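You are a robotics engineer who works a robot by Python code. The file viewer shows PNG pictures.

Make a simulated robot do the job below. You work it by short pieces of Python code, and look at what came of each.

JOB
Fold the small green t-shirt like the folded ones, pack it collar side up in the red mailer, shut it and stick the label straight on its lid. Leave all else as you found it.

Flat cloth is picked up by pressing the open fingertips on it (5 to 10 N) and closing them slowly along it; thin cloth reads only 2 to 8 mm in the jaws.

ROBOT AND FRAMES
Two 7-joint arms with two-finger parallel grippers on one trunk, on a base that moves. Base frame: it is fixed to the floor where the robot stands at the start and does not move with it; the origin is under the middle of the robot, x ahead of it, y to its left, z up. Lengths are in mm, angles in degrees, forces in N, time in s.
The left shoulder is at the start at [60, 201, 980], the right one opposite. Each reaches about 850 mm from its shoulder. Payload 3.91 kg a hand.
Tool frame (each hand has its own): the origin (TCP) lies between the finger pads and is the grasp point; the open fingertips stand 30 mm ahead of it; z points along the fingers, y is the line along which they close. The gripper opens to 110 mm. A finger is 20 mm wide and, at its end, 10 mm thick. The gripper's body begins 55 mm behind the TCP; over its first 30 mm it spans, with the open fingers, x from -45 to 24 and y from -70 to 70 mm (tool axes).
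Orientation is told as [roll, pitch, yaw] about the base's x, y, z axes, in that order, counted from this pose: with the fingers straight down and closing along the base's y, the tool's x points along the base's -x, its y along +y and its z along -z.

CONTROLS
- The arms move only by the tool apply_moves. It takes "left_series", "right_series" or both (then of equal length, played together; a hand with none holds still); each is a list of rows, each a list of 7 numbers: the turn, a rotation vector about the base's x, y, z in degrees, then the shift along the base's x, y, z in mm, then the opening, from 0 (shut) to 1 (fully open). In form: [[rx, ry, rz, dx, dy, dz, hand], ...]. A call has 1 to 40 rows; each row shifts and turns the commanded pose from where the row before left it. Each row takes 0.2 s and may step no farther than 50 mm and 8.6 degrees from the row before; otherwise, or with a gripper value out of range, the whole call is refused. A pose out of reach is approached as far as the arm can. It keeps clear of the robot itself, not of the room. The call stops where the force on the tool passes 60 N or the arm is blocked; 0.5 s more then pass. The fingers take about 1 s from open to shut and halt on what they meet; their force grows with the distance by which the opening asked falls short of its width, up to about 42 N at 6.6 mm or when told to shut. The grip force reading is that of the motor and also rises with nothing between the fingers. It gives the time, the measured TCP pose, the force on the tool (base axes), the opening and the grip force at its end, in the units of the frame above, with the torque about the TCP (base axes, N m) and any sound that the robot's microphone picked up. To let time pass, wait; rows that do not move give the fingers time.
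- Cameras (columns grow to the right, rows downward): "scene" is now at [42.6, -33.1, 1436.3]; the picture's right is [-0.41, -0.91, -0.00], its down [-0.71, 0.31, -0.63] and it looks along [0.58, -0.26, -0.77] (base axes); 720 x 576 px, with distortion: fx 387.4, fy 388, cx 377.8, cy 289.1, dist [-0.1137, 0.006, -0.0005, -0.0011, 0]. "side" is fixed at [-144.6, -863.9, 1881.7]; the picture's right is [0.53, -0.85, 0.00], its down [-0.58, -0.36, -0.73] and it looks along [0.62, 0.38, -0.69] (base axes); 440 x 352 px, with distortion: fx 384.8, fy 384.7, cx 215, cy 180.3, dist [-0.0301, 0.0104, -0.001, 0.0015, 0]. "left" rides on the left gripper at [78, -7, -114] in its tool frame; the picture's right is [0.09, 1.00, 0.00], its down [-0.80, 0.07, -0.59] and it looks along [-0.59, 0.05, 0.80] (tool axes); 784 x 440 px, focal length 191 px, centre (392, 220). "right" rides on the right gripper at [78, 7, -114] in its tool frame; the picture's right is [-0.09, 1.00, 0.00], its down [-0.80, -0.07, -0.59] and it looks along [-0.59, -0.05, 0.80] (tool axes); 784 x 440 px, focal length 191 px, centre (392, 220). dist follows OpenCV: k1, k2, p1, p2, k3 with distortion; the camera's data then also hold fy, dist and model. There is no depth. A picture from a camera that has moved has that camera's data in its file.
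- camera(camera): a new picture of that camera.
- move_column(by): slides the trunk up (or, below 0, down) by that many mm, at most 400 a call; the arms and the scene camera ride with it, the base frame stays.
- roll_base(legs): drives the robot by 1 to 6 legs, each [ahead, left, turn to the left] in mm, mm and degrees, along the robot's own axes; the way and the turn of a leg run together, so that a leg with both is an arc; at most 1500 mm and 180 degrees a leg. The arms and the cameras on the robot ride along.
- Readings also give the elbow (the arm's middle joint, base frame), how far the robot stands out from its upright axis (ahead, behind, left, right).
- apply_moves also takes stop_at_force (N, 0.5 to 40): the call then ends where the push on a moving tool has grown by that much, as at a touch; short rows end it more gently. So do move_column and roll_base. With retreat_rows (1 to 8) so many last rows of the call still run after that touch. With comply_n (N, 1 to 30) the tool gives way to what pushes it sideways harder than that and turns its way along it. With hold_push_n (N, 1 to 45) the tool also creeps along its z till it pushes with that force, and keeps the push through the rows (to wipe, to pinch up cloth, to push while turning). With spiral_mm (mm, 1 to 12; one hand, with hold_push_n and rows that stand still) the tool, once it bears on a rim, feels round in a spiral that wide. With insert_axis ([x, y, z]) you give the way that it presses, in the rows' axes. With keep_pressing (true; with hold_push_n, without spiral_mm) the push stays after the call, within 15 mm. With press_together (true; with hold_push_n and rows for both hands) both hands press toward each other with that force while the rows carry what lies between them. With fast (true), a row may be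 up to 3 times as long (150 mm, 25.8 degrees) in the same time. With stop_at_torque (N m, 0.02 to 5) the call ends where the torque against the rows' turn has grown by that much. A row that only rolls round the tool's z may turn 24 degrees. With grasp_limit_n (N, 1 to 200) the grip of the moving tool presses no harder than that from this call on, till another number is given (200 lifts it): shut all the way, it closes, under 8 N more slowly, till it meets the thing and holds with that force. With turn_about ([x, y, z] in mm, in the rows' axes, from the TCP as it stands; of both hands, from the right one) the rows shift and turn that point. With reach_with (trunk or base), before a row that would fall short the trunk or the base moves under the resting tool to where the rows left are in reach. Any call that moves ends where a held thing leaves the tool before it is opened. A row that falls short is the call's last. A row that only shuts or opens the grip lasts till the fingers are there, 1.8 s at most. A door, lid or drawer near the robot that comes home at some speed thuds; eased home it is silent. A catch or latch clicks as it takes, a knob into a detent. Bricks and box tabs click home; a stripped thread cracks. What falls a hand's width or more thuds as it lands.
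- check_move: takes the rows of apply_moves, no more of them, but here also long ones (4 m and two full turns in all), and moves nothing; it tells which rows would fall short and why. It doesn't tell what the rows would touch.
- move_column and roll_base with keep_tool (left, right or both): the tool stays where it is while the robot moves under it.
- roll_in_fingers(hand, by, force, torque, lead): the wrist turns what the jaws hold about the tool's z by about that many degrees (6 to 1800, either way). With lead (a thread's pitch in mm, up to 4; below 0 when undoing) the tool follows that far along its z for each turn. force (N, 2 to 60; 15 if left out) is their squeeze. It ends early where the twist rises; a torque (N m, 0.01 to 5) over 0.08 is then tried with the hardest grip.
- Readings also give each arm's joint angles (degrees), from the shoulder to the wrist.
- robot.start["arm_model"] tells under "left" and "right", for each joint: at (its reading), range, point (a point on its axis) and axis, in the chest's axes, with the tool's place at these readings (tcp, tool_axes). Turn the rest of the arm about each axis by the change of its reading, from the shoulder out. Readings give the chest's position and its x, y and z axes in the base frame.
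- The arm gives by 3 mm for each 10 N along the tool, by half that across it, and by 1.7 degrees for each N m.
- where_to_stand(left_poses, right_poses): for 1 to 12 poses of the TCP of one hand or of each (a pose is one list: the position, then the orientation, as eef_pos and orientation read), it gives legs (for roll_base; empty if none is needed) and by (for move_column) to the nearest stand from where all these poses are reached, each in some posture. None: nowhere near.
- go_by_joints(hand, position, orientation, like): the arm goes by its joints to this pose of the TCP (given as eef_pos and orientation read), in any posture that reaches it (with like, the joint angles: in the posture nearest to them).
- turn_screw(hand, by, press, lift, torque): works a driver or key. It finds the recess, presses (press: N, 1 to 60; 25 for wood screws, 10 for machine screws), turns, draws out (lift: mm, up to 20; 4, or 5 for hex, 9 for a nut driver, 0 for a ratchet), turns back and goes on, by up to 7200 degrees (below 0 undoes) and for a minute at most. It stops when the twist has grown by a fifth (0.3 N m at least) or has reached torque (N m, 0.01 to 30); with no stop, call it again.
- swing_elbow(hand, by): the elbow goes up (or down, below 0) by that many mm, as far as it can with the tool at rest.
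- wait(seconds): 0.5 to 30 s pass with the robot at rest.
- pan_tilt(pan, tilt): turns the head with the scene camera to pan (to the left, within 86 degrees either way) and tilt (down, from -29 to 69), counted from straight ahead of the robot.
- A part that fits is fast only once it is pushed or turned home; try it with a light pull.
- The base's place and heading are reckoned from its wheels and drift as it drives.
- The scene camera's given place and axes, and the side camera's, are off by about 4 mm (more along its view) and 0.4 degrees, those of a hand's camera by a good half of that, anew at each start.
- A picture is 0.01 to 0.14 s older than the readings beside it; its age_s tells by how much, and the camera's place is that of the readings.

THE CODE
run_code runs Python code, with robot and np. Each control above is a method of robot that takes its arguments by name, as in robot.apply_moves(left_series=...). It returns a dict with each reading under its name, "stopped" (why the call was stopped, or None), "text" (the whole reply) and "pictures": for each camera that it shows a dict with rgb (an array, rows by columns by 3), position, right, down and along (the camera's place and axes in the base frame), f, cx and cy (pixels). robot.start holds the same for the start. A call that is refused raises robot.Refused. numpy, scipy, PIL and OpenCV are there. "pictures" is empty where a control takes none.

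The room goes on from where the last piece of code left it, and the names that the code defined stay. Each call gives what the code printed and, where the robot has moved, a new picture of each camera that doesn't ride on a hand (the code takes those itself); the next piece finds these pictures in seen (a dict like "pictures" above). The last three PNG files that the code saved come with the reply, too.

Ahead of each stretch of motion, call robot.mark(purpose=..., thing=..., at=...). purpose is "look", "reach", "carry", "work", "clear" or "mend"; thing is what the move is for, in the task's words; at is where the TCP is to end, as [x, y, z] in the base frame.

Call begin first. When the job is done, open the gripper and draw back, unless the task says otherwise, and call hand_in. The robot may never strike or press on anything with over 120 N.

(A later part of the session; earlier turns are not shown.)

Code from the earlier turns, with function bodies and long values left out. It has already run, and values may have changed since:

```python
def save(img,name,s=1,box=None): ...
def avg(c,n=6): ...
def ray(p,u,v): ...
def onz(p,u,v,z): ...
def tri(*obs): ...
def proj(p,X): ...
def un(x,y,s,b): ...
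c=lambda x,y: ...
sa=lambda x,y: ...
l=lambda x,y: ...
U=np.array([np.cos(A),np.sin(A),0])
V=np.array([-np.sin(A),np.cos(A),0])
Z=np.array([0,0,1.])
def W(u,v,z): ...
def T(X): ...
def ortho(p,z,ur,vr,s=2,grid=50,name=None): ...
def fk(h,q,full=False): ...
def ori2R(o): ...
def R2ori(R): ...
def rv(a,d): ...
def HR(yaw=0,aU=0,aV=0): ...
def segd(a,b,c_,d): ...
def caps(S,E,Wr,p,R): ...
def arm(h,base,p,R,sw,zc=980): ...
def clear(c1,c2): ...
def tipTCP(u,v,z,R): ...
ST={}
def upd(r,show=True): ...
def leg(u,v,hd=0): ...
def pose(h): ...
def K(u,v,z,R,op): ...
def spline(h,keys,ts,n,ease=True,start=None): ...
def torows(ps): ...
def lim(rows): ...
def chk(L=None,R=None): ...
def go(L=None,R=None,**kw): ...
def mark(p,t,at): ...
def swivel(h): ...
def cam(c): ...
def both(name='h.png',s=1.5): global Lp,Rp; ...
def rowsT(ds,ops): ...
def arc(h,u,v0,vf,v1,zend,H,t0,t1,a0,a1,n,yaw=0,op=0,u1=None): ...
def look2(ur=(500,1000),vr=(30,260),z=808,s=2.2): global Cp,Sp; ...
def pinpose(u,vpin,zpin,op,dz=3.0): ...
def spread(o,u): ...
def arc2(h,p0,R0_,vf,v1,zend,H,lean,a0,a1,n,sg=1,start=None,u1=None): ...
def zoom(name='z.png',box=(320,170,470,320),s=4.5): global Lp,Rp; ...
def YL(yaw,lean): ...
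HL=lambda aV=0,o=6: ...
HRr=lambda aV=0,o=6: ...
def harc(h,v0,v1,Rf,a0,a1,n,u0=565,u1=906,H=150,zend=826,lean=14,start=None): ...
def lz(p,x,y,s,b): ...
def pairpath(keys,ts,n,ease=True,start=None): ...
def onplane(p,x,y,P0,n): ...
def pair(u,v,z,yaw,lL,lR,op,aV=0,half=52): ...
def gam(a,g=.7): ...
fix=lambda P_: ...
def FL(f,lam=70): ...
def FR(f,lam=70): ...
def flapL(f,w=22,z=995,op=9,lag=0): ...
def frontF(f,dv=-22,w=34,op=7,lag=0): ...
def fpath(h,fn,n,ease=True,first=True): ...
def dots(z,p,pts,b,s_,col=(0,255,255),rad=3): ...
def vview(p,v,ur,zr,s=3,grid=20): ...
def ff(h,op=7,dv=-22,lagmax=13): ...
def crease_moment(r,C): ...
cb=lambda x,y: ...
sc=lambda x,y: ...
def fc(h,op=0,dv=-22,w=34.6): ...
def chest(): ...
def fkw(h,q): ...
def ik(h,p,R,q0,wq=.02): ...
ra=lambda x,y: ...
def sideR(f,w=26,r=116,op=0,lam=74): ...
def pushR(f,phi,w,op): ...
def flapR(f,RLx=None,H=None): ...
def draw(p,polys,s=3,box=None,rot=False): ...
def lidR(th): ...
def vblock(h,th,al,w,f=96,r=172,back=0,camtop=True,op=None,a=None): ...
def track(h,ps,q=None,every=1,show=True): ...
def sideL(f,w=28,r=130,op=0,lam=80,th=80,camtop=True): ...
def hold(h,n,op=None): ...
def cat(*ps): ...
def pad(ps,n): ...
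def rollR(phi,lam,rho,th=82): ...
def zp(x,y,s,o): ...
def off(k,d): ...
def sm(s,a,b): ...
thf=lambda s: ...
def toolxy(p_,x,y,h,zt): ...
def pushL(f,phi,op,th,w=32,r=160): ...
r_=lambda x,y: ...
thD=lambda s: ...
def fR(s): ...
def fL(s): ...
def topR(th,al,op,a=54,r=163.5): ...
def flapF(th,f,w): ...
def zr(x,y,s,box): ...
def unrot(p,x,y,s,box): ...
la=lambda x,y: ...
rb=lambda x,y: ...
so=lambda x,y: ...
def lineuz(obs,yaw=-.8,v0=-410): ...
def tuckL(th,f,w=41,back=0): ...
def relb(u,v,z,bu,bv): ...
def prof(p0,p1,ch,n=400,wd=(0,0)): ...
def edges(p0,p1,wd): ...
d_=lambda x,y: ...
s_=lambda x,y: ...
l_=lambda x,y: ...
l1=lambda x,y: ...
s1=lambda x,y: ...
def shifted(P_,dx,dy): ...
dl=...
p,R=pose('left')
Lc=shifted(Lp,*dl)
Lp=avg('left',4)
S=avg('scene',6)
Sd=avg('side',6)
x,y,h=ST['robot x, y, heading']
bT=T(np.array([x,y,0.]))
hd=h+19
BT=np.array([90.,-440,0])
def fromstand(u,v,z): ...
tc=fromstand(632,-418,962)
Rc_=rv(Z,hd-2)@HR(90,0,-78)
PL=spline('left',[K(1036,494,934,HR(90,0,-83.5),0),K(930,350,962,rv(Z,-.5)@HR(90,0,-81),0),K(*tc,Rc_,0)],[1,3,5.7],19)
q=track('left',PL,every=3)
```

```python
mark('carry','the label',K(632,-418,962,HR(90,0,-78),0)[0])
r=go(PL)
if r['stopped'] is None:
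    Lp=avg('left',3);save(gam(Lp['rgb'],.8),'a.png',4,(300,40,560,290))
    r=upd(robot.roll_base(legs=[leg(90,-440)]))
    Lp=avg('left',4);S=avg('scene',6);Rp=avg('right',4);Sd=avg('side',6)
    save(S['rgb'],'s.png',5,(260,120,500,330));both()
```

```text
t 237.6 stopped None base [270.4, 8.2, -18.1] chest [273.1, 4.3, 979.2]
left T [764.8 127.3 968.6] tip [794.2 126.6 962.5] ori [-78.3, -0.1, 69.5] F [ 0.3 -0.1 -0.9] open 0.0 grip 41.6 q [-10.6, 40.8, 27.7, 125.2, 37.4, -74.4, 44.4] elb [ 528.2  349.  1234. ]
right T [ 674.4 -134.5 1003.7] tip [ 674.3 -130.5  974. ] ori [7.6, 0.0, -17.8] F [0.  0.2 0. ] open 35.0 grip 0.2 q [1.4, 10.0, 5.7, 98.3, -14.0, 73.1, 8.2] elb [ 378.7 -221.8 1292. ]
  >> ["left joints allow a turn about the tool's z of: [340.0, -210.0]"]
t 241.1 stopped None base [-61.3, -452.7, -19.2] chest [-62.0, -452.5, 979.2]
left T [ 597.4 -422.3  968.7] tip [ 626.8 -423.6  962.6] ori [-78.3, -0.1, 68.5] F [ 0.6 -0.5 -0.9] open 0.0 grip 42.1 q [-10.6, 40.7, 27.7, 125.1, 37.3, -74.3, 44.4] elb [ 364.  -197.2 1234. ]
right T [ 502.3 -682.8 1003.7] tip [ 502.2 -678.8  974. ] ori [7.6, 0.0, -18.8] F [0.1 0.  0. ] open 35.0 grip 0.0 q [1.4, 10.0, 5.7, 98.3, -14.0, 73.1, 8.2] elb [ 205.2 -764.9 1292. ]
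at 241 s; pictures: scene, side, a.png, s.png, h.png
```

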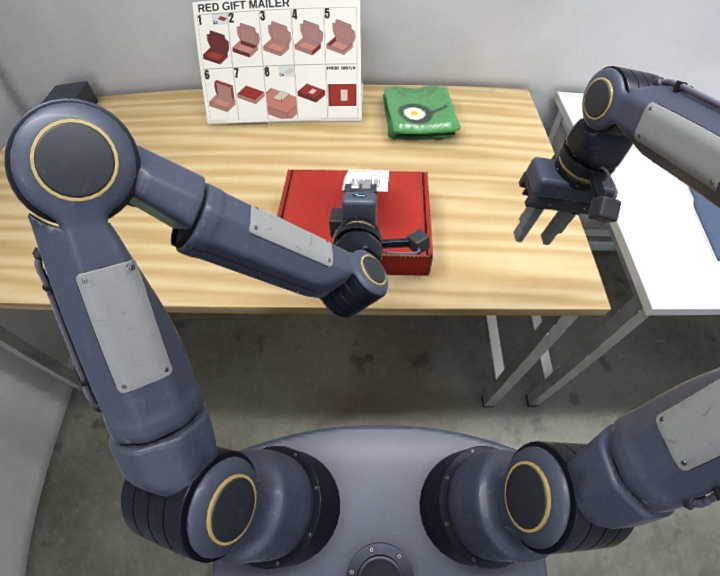

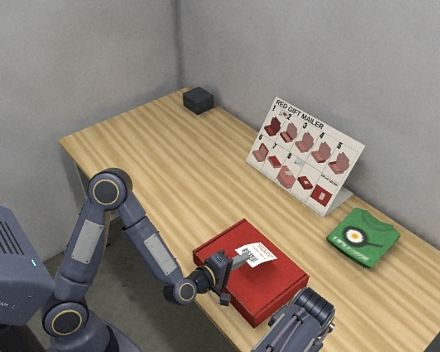

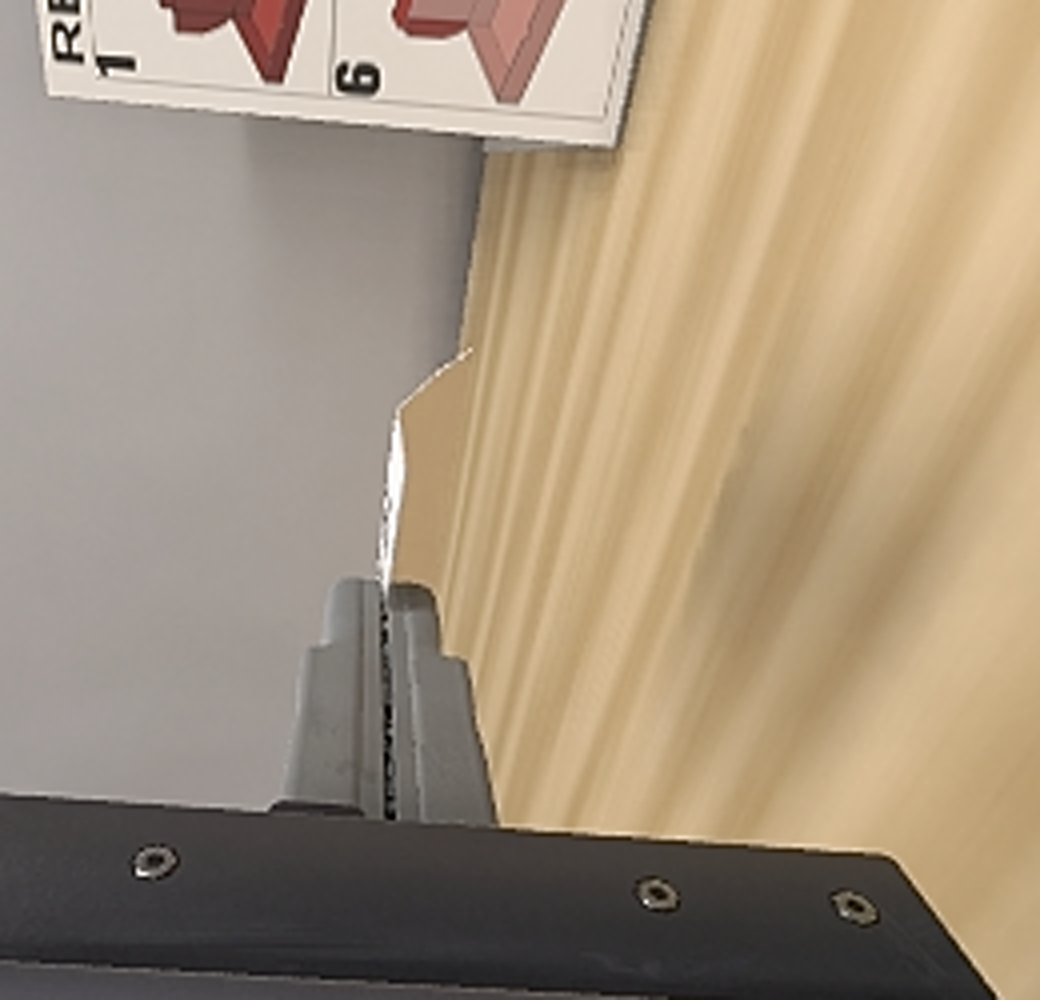

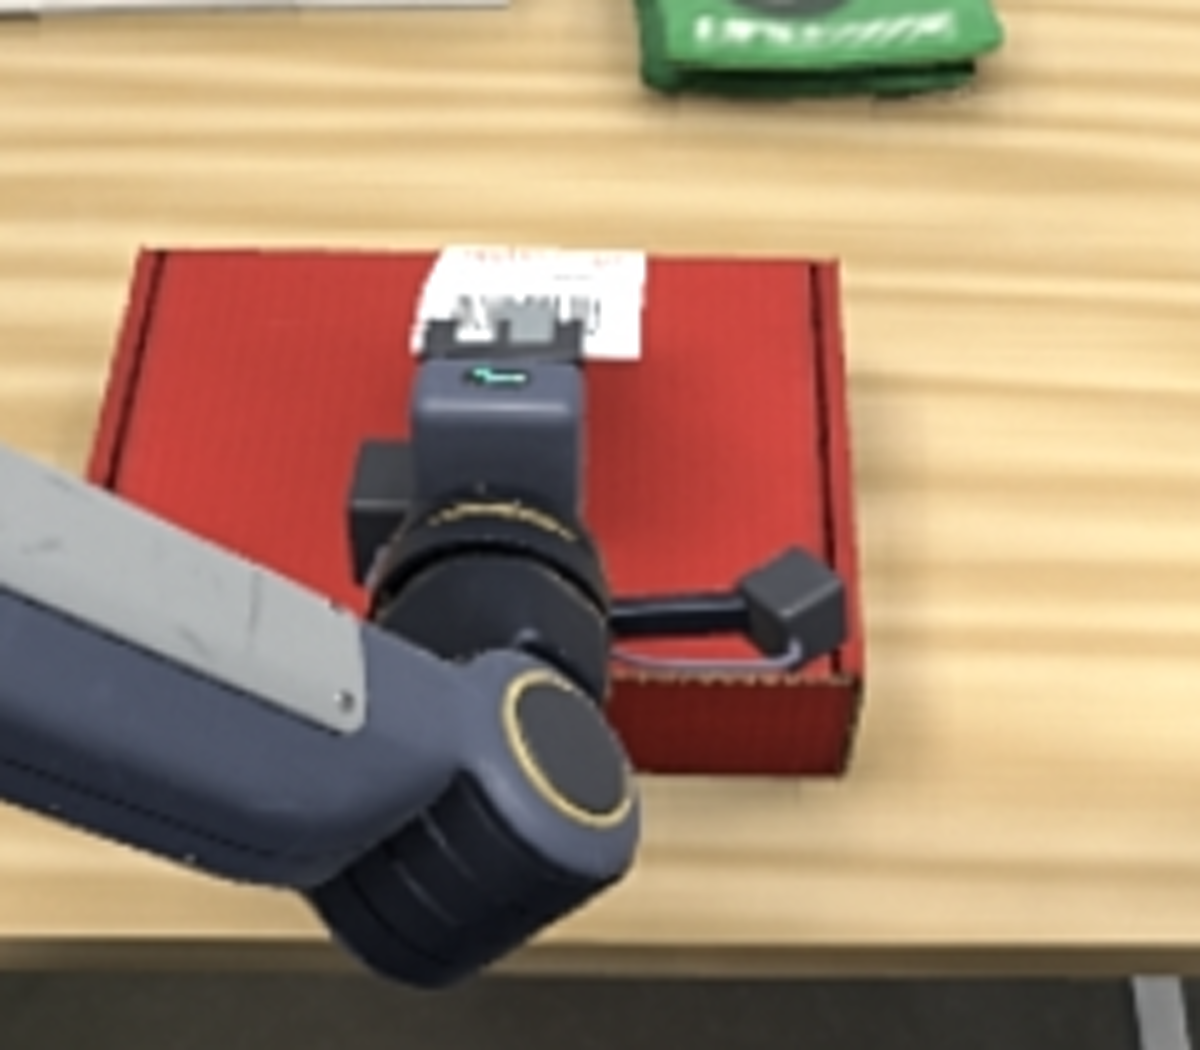

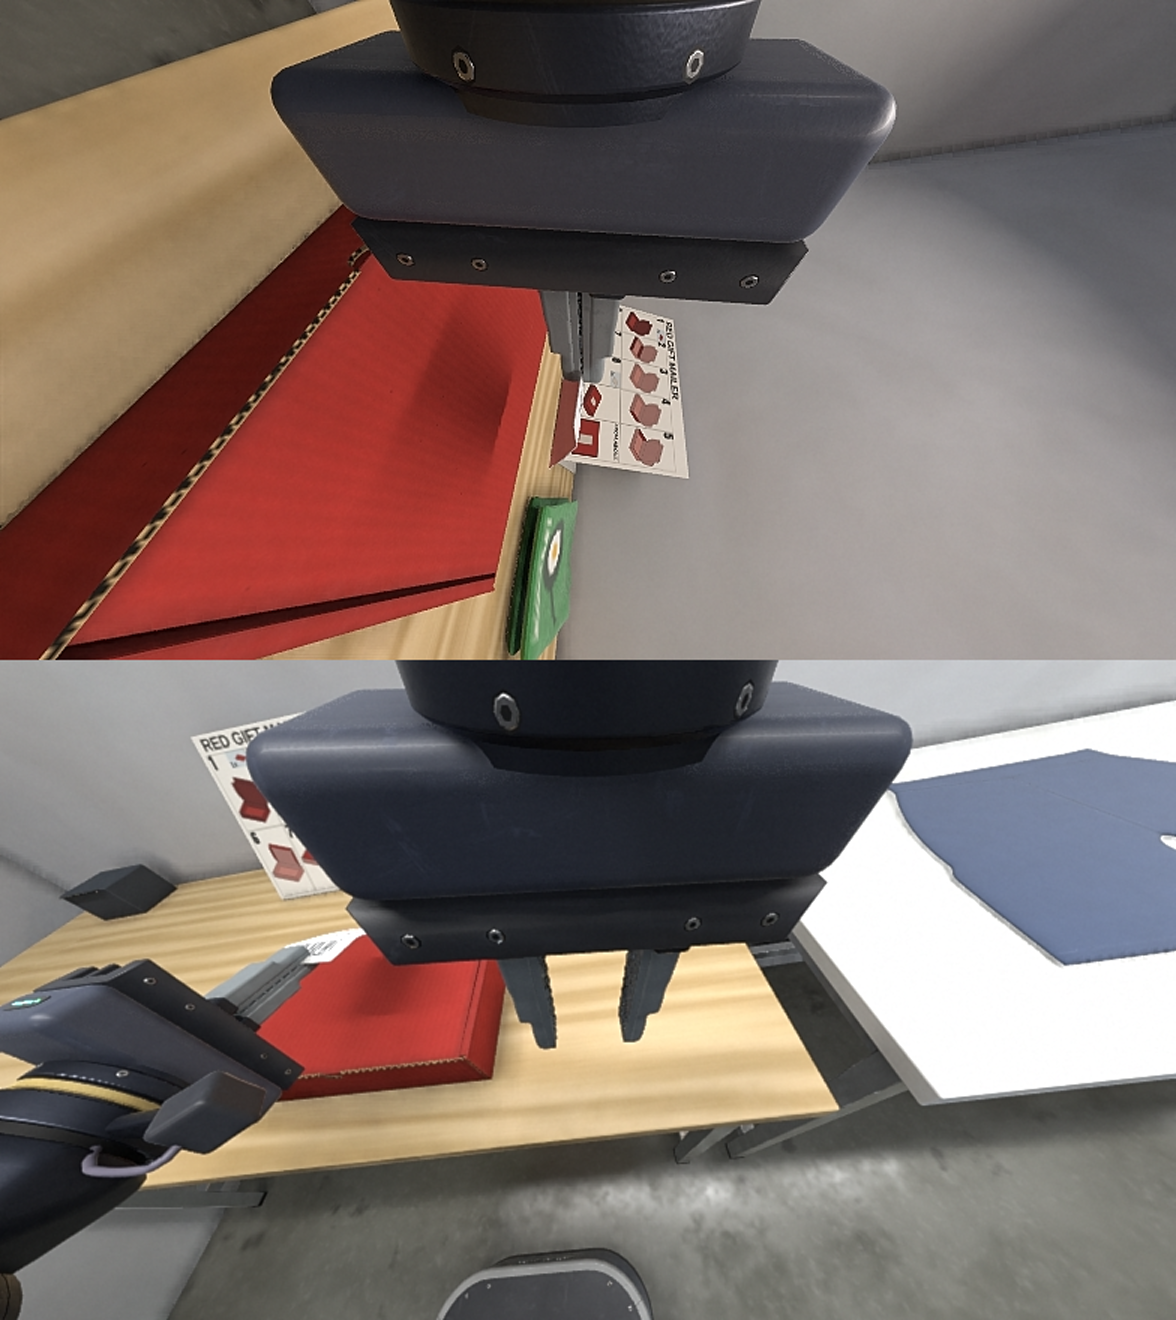

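```python
S=avg('scene',10);Lp=avg('left',5)
ortho(S,865,(520,830),(-590,-220),3,50,'o.png')
save(S['rgb'],'s.png',14,(335,160,400,205))
save(gam(Lp['rgb'],.8),'a.png',7,(360,30,500,210))
```

```text
at 241 s; pictures: o.png, s.png, a.png
```

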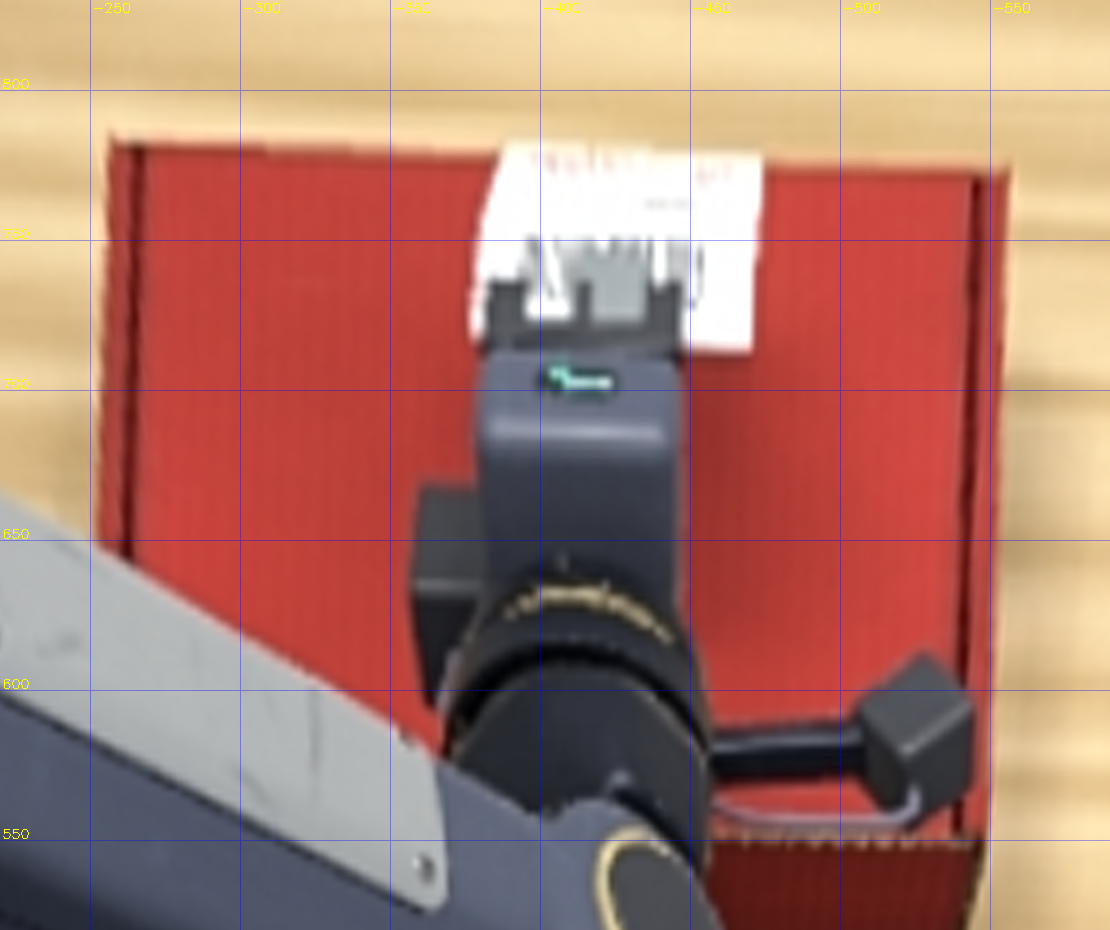

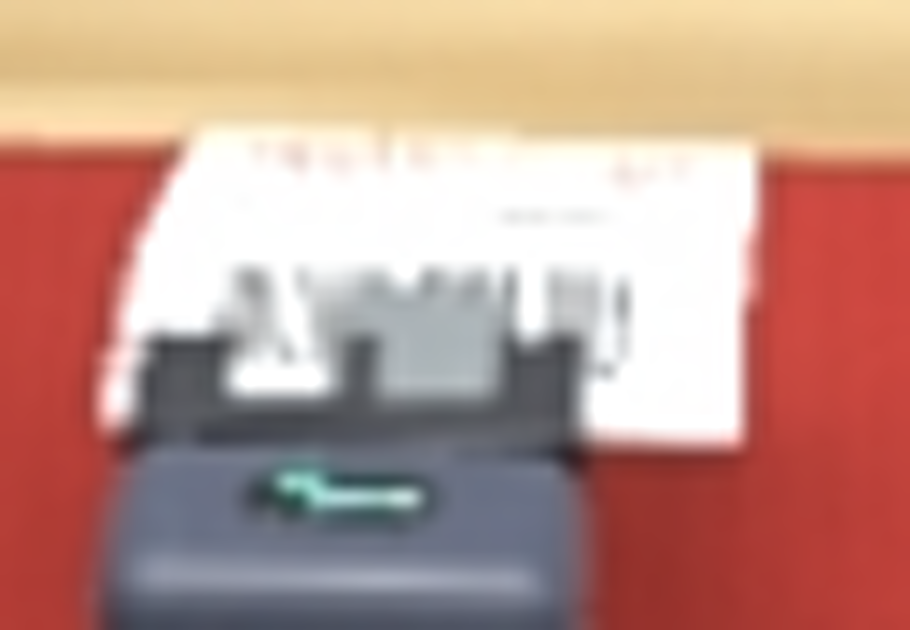

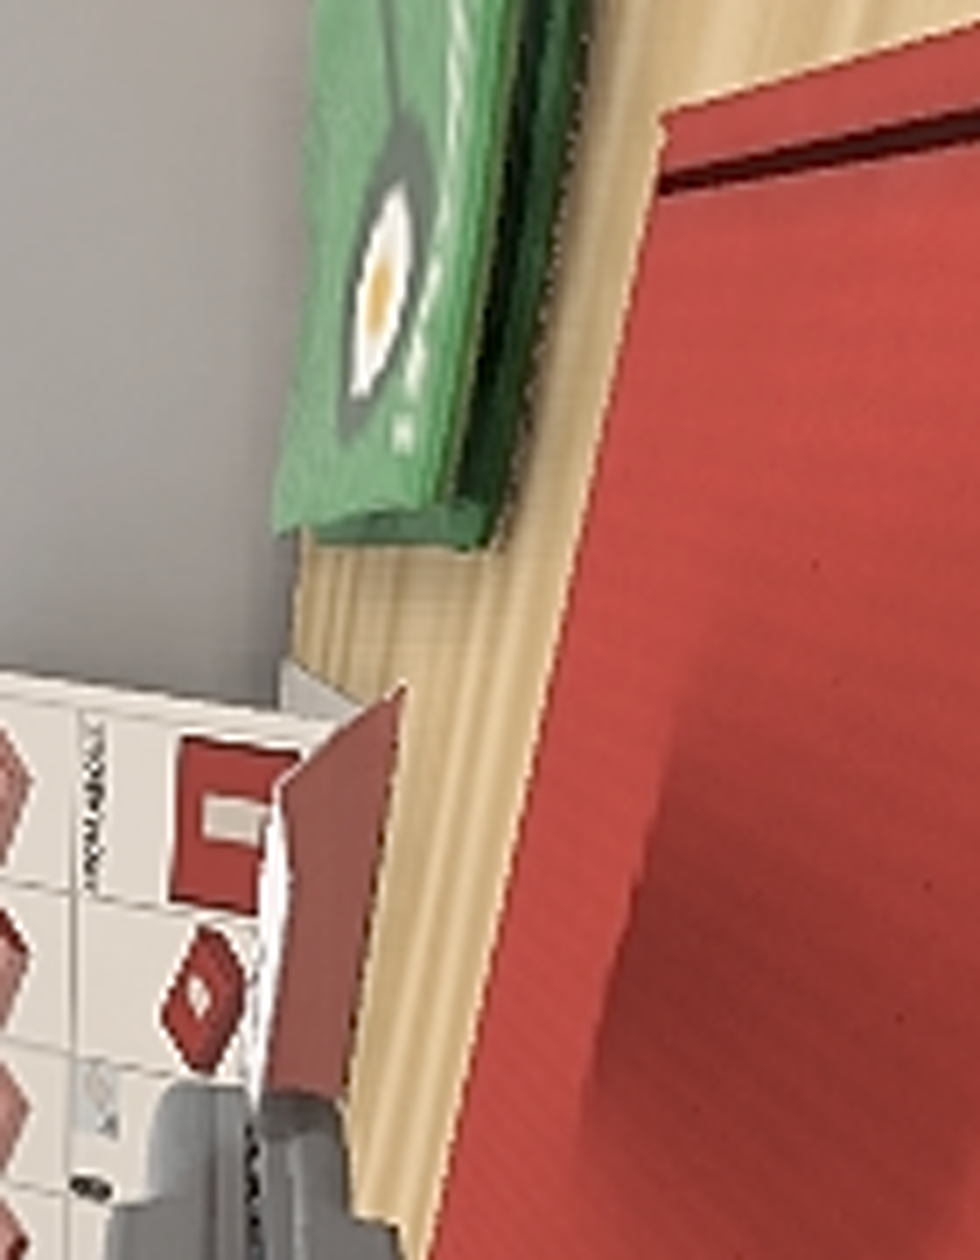

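```python
p,R=pose('left')
s1=lambda x,y:zp(x,y,14,(335,160));l1=lambda x,y:zp(x,y,7,(360,30))
m=proj(S,p+R@np.array((0,-15,0)))[0];print('finger top model',m,'seen x',s1(440,350)[0])
dsx=s1(440,350)[0]-m[0];Sc=shifted(S,dsx,0);Lc=shifted(Lp,*dl)
X,e=tri((Sc,*s1(758,148)),(Lc,*l1(404,684)));print('far right',T(X),e,'tool',R.T@(X-p));FRc=X
pl_=p+R[:,2]*30
for nm,(x,y) in dict(nr=(742,442),nl=(103,425)).items():
    X=onplane(Sc,*s1(x,y),p,R[:,1]);print(nm,T(X),R.T@(X-p))
X=onz(Sc,*s1(192,124),FRc[2]);print('far left',T(X),R.T@(X-p))
o_=lambda x,y:proj(S,W(830-y/3,-220-x/3,865))[0]
X,e=tri((Sc,*o_(1010,166)),(Lc,*l1(662,118)));print('box BR',T(X),e,'scene only',T(onz(Sc,*o_(1010,166),865)),'hand only',T(onz(Lc,*l1(662,118),865)))
for nm,(x,y) in dict(BL=(110,141),BR=(1009,174),FR=(984,843),L2=(99,540)).items(): print(nm,T(onz(Sc,*o_(x,y),865)))
for x,y in[(283,790),(340,735),(404,684)]:
    X=onplane(Lc,*l1(x,y),p+R[:,0]*36.5,R[:,0]);print('right edge',R.T@(X-p),T(X))
```

```text
finger top model [360.7 186.8] seen x 365.9642857142857
far right [ 714.3 -463.5  920.6] [2.1, 2.1] tool [ 36.1  23.  125.8]
nr [ 608.5 -457.8  966. ] [35.   0.  12.8]
nl [ 611.8 -381.1  966.2] [-41.8  -0.   12.8]
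far left [ 718.7 -383.4  920.6] [-44.1  23.  126.8]
box BR [ 766.2 -545.2  872. ] [1.1, 1.1] scene only [ 774.6 -545.4  865. ] hand only [ 781.3 -549.   865. ]
BL [ 783.3 -245.1  865. ]
BR [ 771.9 -545.   865. ]
FR [ 549.  -538.4  865. ]
L2 [ 650.2 -242.5  865. ]
right edge [36.5  1.1 56.7] [ 651.1 -461.2  956.1]
right edge [36.5 10.  90.7] [ 682.6 -462.5  940.4]
right edge [ 36.5  23.6 135.8] [ 723.9 -464.3  918. ]
at 241 s; pictures: none, as the robot has not moved
```

```python
byaw=-2.1;BY=rv(Z,byaw);BC=W(666,-395,0)
def bx(du,dv,z): return T(BC+BY@(U*du+V*dv)+Z*z)
Rl_=rv(Z,-2.15)@HR(90,0,-78)
FAR=56;DV=-18.5
tL=bx(FAR-89.3,DV+.5,864.5+42+5);print(tL)
Rr_=rv(Z,byaw)@HR(0,0,0);tR=bx(34,DV,925)
PL=spline('left',[K(*tL,Rl_,0)],[1],9)
PR=spline('right',[K(640,-545,975,rv(Z,-1)@HR(0,4,0),36),K(*tR,Rr_,36)],[1.15,2],14)
PL=pad(PL,14)
r=chk(PL,PR);q=track('right',PR,every=7)
if 'every row' in r['text']:
    mark('carry','the label',PL[-1][0])
    r=go(PL,PR)
    S=avg('scene',10);Lp=avg('left',5);Rp=avg('right',5)
    ortho(S,865,(520,830),(-590,-220),3,50,'o.png')
    save(gam(Lp['rgb'],.8),'a.png',6,(360,30,520,220));save(np.rot90(Rp['rgb'],2),'b.png',3,(190,150,600,400))
```

```text
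[ 632.1 -411.8  911.5]
L (np.float64(7.8), np.float64(0.1))
R (np.float64(33.3), np.float64(0.8))
every row is in reach
0 [ 502.2 -678.8  974. ] op 36.0 [  2.  10.   6.  98. -14.  73.   8.] 0.0 elb [ 207. -764. 1291.]
7 [ 626.2 -564.7  975. ] op 36.0 [-12.  36.   7.  69. -19.  81.  23.] 0.0 elb [ 341. -703. 1251.]
14 [ 699.3 -414.7  925. ] op 36.0 [-26.  67.   5.  31. -22.  92.  31.] 0.0 elb [ 427. -567. 1150.]
t 245.1 stopped None base [-61.2, -452.6, -19.2] chest [-61.0, -451.9, 979.2]
left T [ 602.9 -410.6  917.8] tip [ 632.3 -411.6  911.7] ori [-78.2, 0.0, 69.0] F [ 0.5 -0.2 -0.8] open 0.0 grip 41.3 q [-8.7, 48.7, 23.6, 125.5, 29.5, -79.5, 49.9] elb [ 398.9 -206.4 1202. ]
right T [ 699.4 -414.6  955.4] tip [ 699.3 -414.6  925.4] ori [0.0, 0.1, -21.1] F [0.  0.2 0.3] open 35.0 grip 0.1 q [-25.9, 66.4, 5.0, 31.9, -22.1, 91.6, 31.6] elb [ 425.3 -568.5 1153. ]
  >> ["left joints allow a turn about the tool's z of: [310.0, -200.0]", "right joints allow a turn about the tool's z of: [150.0, -210.0]"]
at 245 s; pictures: scene, side, o.png, a.png, b.png
```

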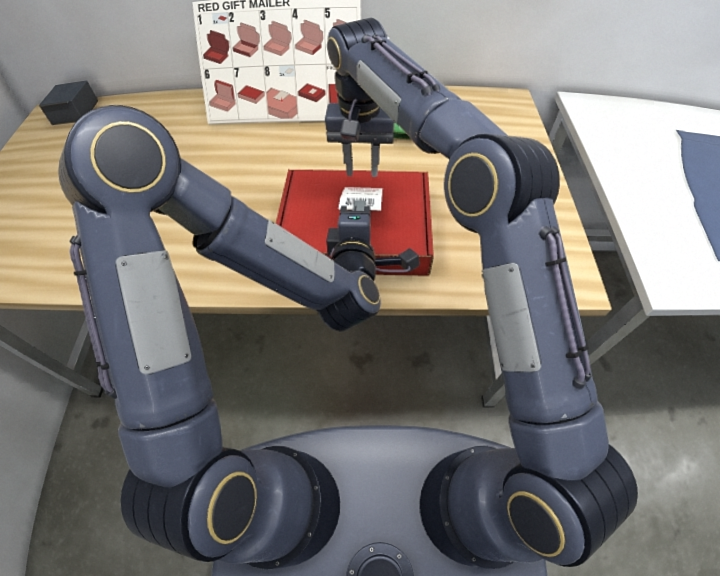

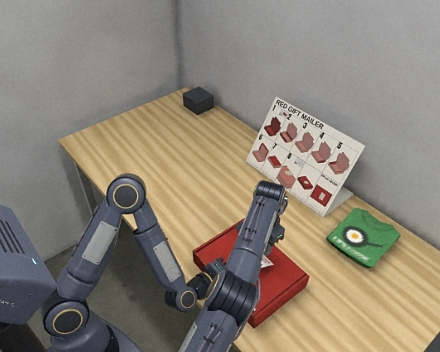

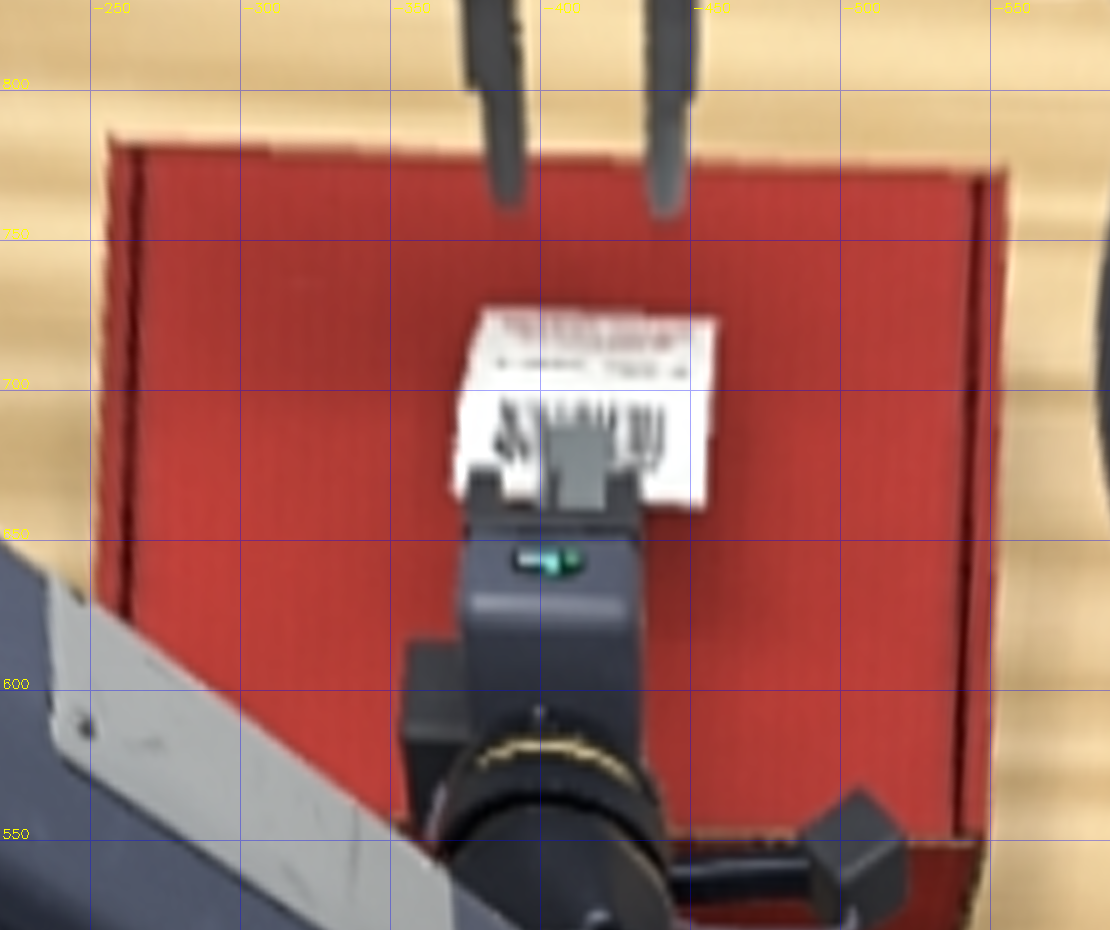

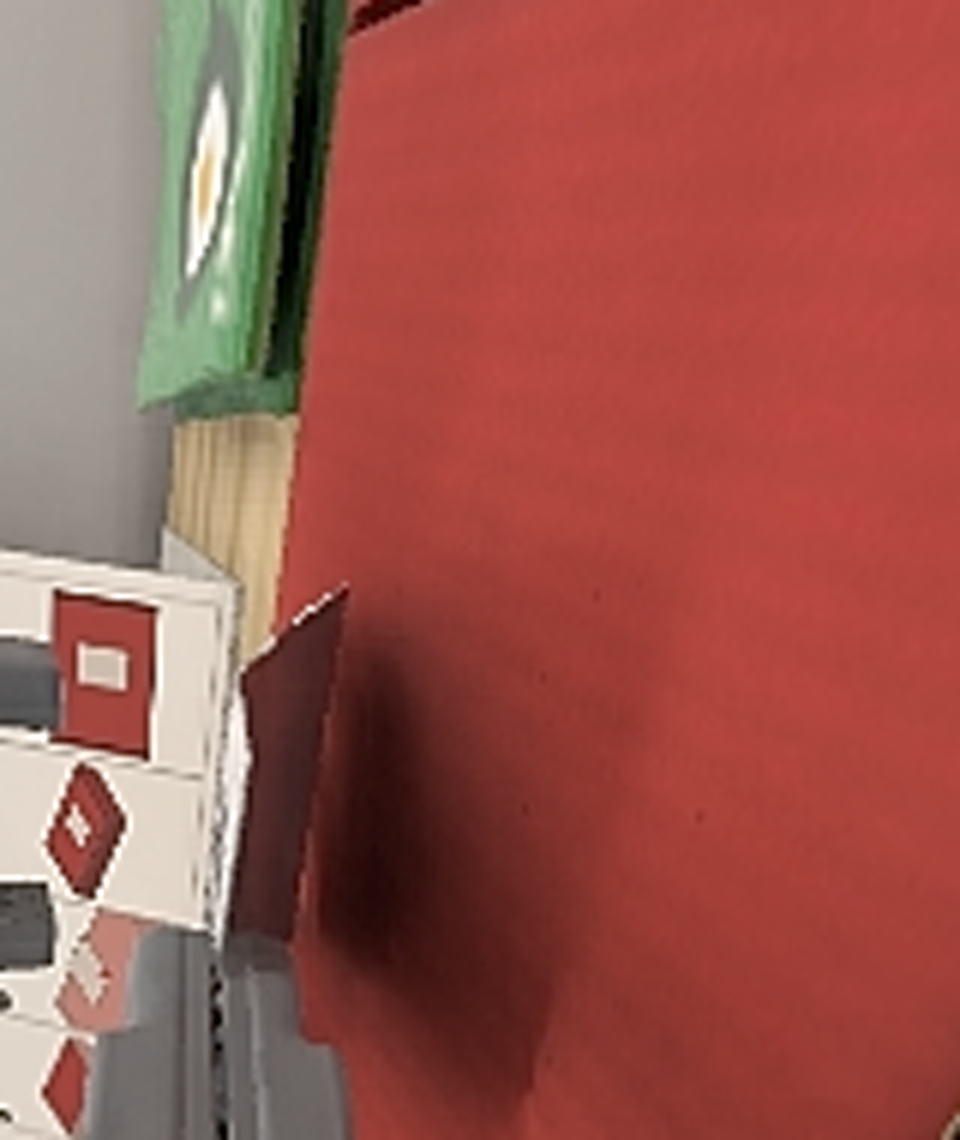

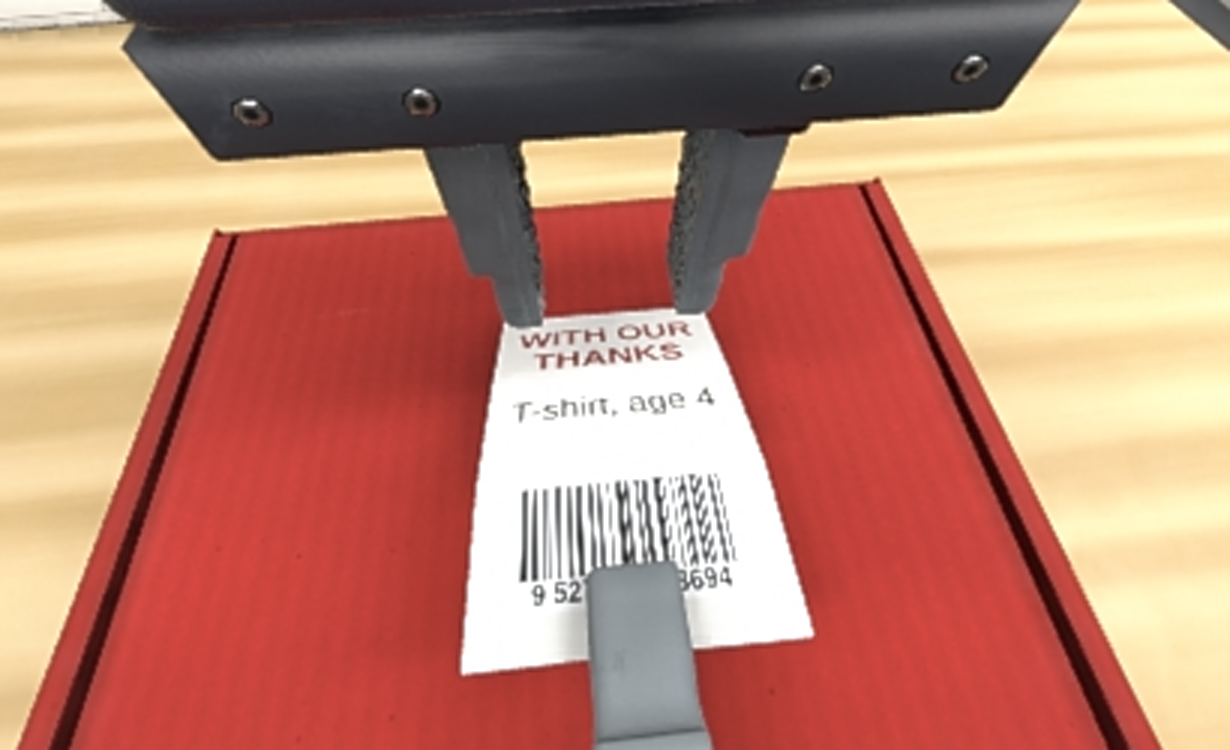

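```python
rb=lambda x,y:unrot(Rp,x,y,3,(190,150))
def ang(a,b): d=T(b-a);return round(float(np.degrees(np.arctan2(-d[0],d[1]))),2)
bl,br=onz(*rb(236,234),865.5),onz(*rb(862,185),865.5);print('lid back',T(bl),T(br),ang(br,bl))
l2,r2=onz(*rb(68,735),864),onz(*rb(1112,735),864);print('sides',np.degrees(np.arctan2(*(T(bl-l2)[[1,0]]))),np.degrees(np.arctan2(*(T(br-r2)[[1,0]]))))
nl,nr=onz(*rb(462,674),915),onz(*rb(814,637),915);print('near',T(nl),T(nr),ang(nr,nl),np.linalg.norm(nl-nr))
a,b=onz(*rb(550,317),869.5),onz(*rb(668,308),869.5);print('far',T(a),T(b),ang(b,a))
fl,fr=onz(*rb(503,328),871),onz(*rb(709,316),871);print(T(fl),T(fr),np.linalg.norm(fl-fr),'axis',np.degrees(np.arctan2(*(T((fl+fr-nl-nr))[[1,0]]))))
c0=(bl+br)/2;print('far centre from lid back middle',T(rv(Z,2.1)@((fl+fr)/2-c0)),'near',T(rv(Z,2.1)@((nl+nr)/2-c0)))
```

```text
lid back [ 778.4 -265.1  865.5] [ 770.5 -540.5  865.5] -1.65
sides -1.7204663110006904 -1.9507445450088994
near [ 619.8 -373.4  915. ] [ 616.6 -448.3  915. ] -2.5 74.94804808765933
far [ 721.  -395.4  869.5] [ 719.1 -440.5  869.5] -2.45
[ 718.  -377.9  871. ] [ 713.1 -454.9  871. ] 77.21484278454285 axis -3.2492349384120116
far centre from lid back middle [-58.3 -15.8   5.5] near [-155.8  -13.8   49.5]
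at 245 s; pictures: none, as the robot has not moved
```

```python
p,R=pose('left');tp=T(p+30*R[:,2]);Rl2=rv(Z,.7)@R
kL=[K(tp[0],tp[1]-3.6,tp[2]-3.5,Rl2,0),K(tp[0]-.5,tp[1]-3.6,tp[2]-6.5,Rl2,0),K(tp[0]-4.3,tp[1]-3.45,895,Rl2,0),K(tp[0]-6.6,tp[1]-3.4,883.5,Rl2,0)]
PL=pad(spline('left',kL,[2.5,4,6.5,9],9,ease=.15),11)
DVr=-19.5
PR=spline('right',[K(*bx(40,DVr,905),Rr_,36),K(*bx(43,DVr,872),Rr_,36)],[5.5,11],11)
mark('carry','the label',PL[-1][0])
r=go(PL,PR)
Lp=avg('left',3);save(gam(Lp['rgb'],.8),'a.png',6,(360,30,520,220))
Rp=avg('right',3);save(np.rot90(Rp['rgb'],2),'b.png',3,(190,150,600,440))
```

```text
t 247.6 stopped None base [-61.2, -452.6, -19.2] chest [-60.9, -451.9, 979.2]
left T [ 596.2 -414.   889.5] tip [ 625.5 -414.7  883.3] ori [-78.1, 0.0, 69.5] F [ 0.7 -0.5 -0.7] open 0.0 grip 41.4 q [-9.4, 54.2, 21.9, 125.5, 27.5, -84.3, 52.5] elb [ 417.7 -221.  1180. ]
right T [ 708.3 -416.8  901.8] tip [ 708.2 -416.8  871.8] ori [0.0, 0.1, -21.1] F [-0.   0.1  0.2] open 35.0 grip 0.0 q [-23.9, 69.1, 4.5, 35.6, -22.2, 84.8, 31.7] elb [ 435.4 -570.3 1136. ]
  >> ["left joints allow a turn about the tool's z of: [310.0, -200.0]", "right joints allow a turn about the tool's z of: [150.0, -210.0]"]
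at 248 s; pictures: scene, side, a.png, b.png
```

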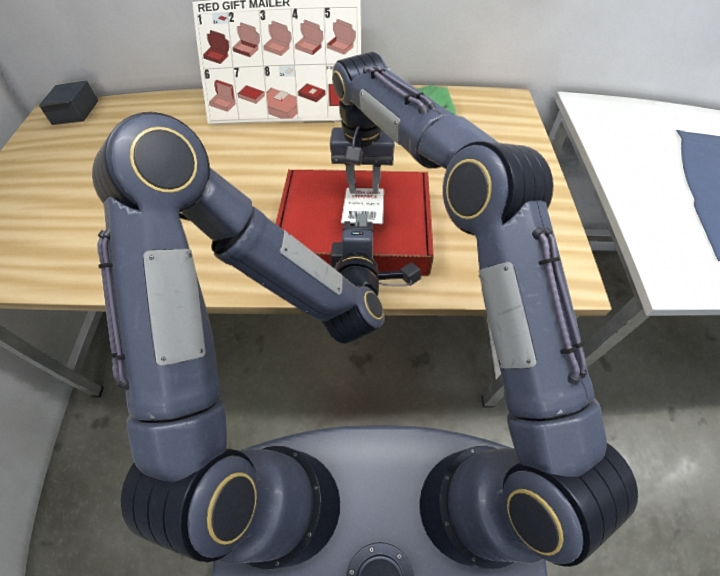

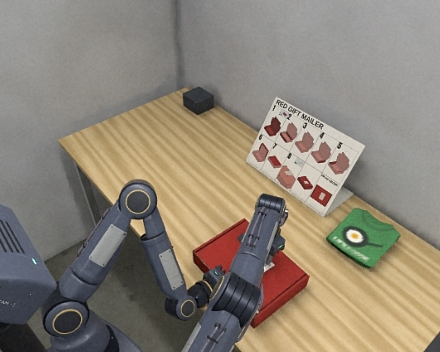

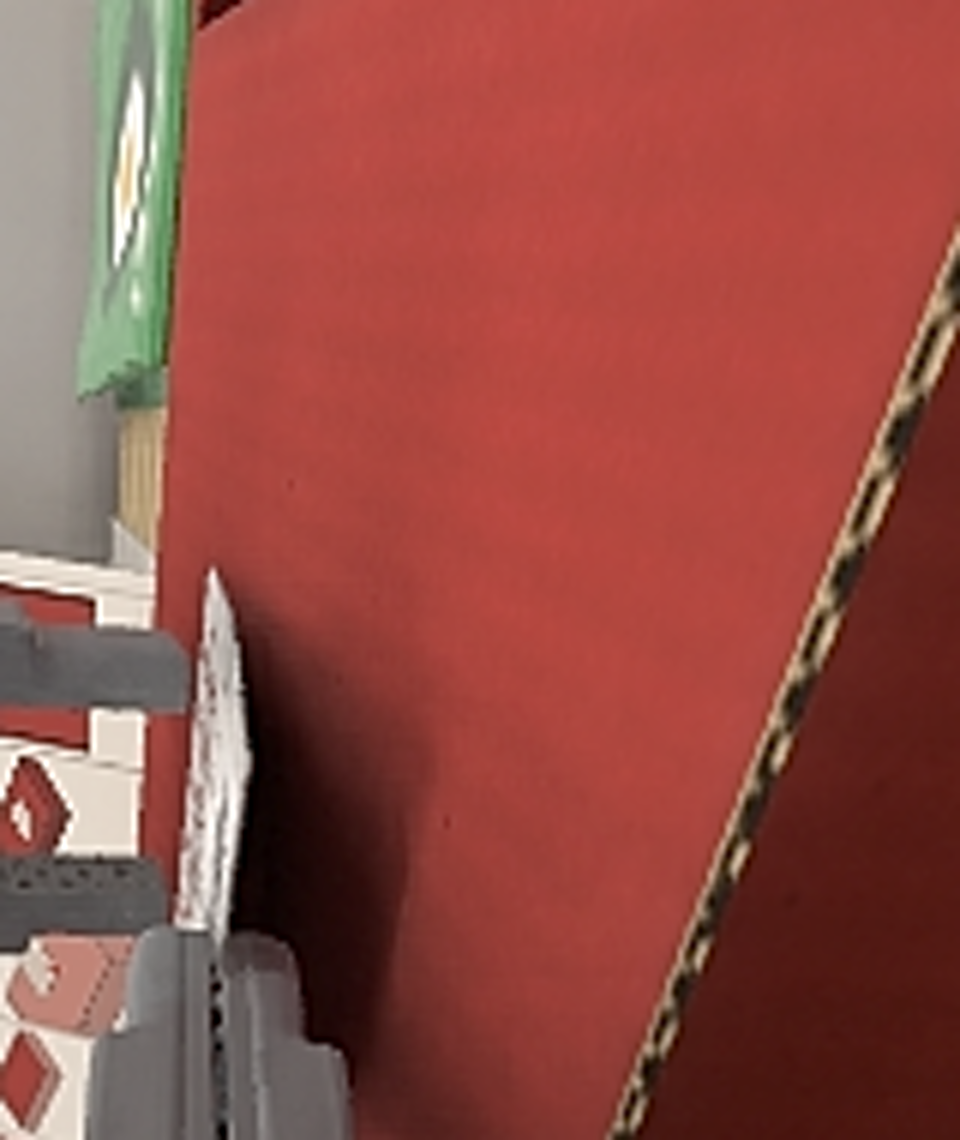

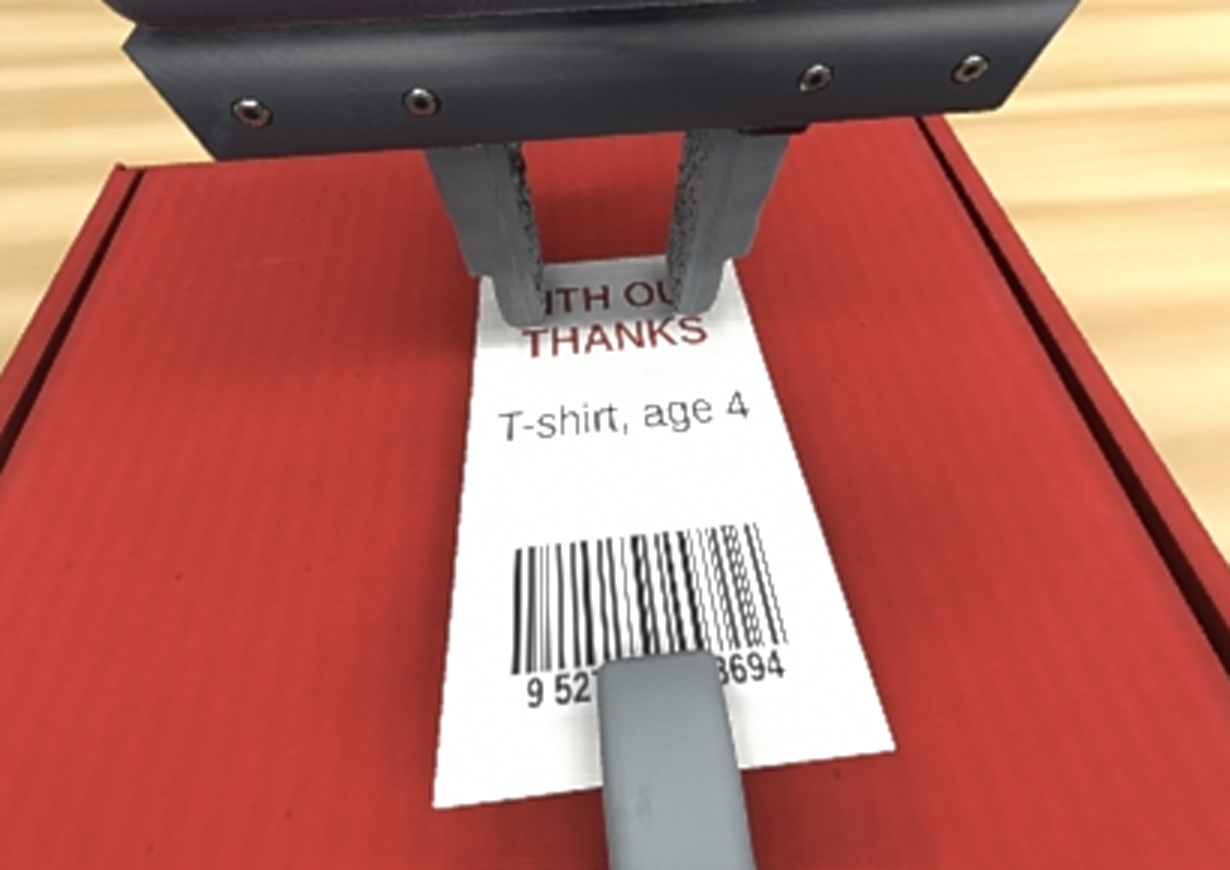

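```python
bl=onz(*rb(141,169),865.5);b2=onz(*rb(400,152),865.5);l2=onz(*rb(4,462),864);r1=onz(*rb(922,125),865);r2=onz(*rb(1222,648),863.5)
yw=lambda a,b: round(float(np.degrees(np.arctan2(*(T(a-b)[[1,0]])))),2)
print('lid sides',yw(bl,l2),yw(r1,r2),T(bl),T(r1))
nl,nr=onz(*rb(433,808),886.5),onz(*rb(896,749),886.5);fl,fr=onz(*rb(480,280),865),onz(*rb(733,260),865)
print('near',T(nl),T(nr),ang(nr,nl),'far',T(fl),T(fr),ang(onz(*rb(665,256),865),onz(*rb(545,264),865)),'sides',yw(fl,nl),yw(fr,nr))
mid=(bl+r1)/2;print('offset',T(rv(Z,1.9)@((fl+fr)/2-mid)),T(rv(Z,1.9)@((nl+nr)/2-mid)))
```

```text
lid sides -1.08 -2.05 [ 778.3 -265.   865.5] [ 765.2 -539.8  865. ]
near [ 613.4 -376.4  886.5] [ 610.7 -451.6  886.5] -2.04 far [ 720.5 -379.9  865. ] [ 717.8 -456.5  865. ] -2.76 sides -1.85 -2.61
offset [-52.  -17.5  -0.2] [-159.2  -16.9   21.2]
at 248 s; pictures: none, as the robot has not moved
```

```python
p,R=pose('right');mark('work','the label',p-Z*8)
r=upd(robot.apply_moves(right_series=rowsT([(0,0,-3)]+[(0,0,-1.5)]*7,[35.5]*8),stop_at_force=5))
Lp=avg('left',3);save(gam(Lp['rgb'],.8),'a.png',6,(360,30,520,220))
```

```text
t 249.6 stopped stopped in row 7 (right hand): the force on the tool changed by as much as was asked; the commanded pose now lies on the row's line, as far along as the tool got base [-61.2, -452.6, -19.2] chest [-61.0, -451.9, 979.1]
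left T [ 596.3 -414.   889.6] tip [ 625.6 -414.8  883.4] ori [-78.1, 0.0, 69.5] F [ 1.  -0.3 -0.8] open 0.0 grip 41.5 q [-9.4, 54.2, 21.9, 125.5, 27.5, -84.3, 52.5] elb [ 417.7 -221.  1180. ]
right T [ 708.2 -416.4  894.6] tip [ 708.1 -416.4  864.6] ori [0.0, 0.1, -21.1] F [-0.3 -0.1  0.6] open 35.0 grip 0.8 q [-23.7, 69.4, 4.3, 36.3, -22.2, 83.8, 31.9] elb [ 436.7 -570.9 1135. ]
  >> ["right joints allow a turn about the tool's z of: [150.0, -210.0]", "stopped in row 7 (right hand): the force on the tool changed by as much as was asked; the commanded pose now lies on the row's line, as far along as the tool got"]
at 250 s; pictures: scene, side, a.png
```

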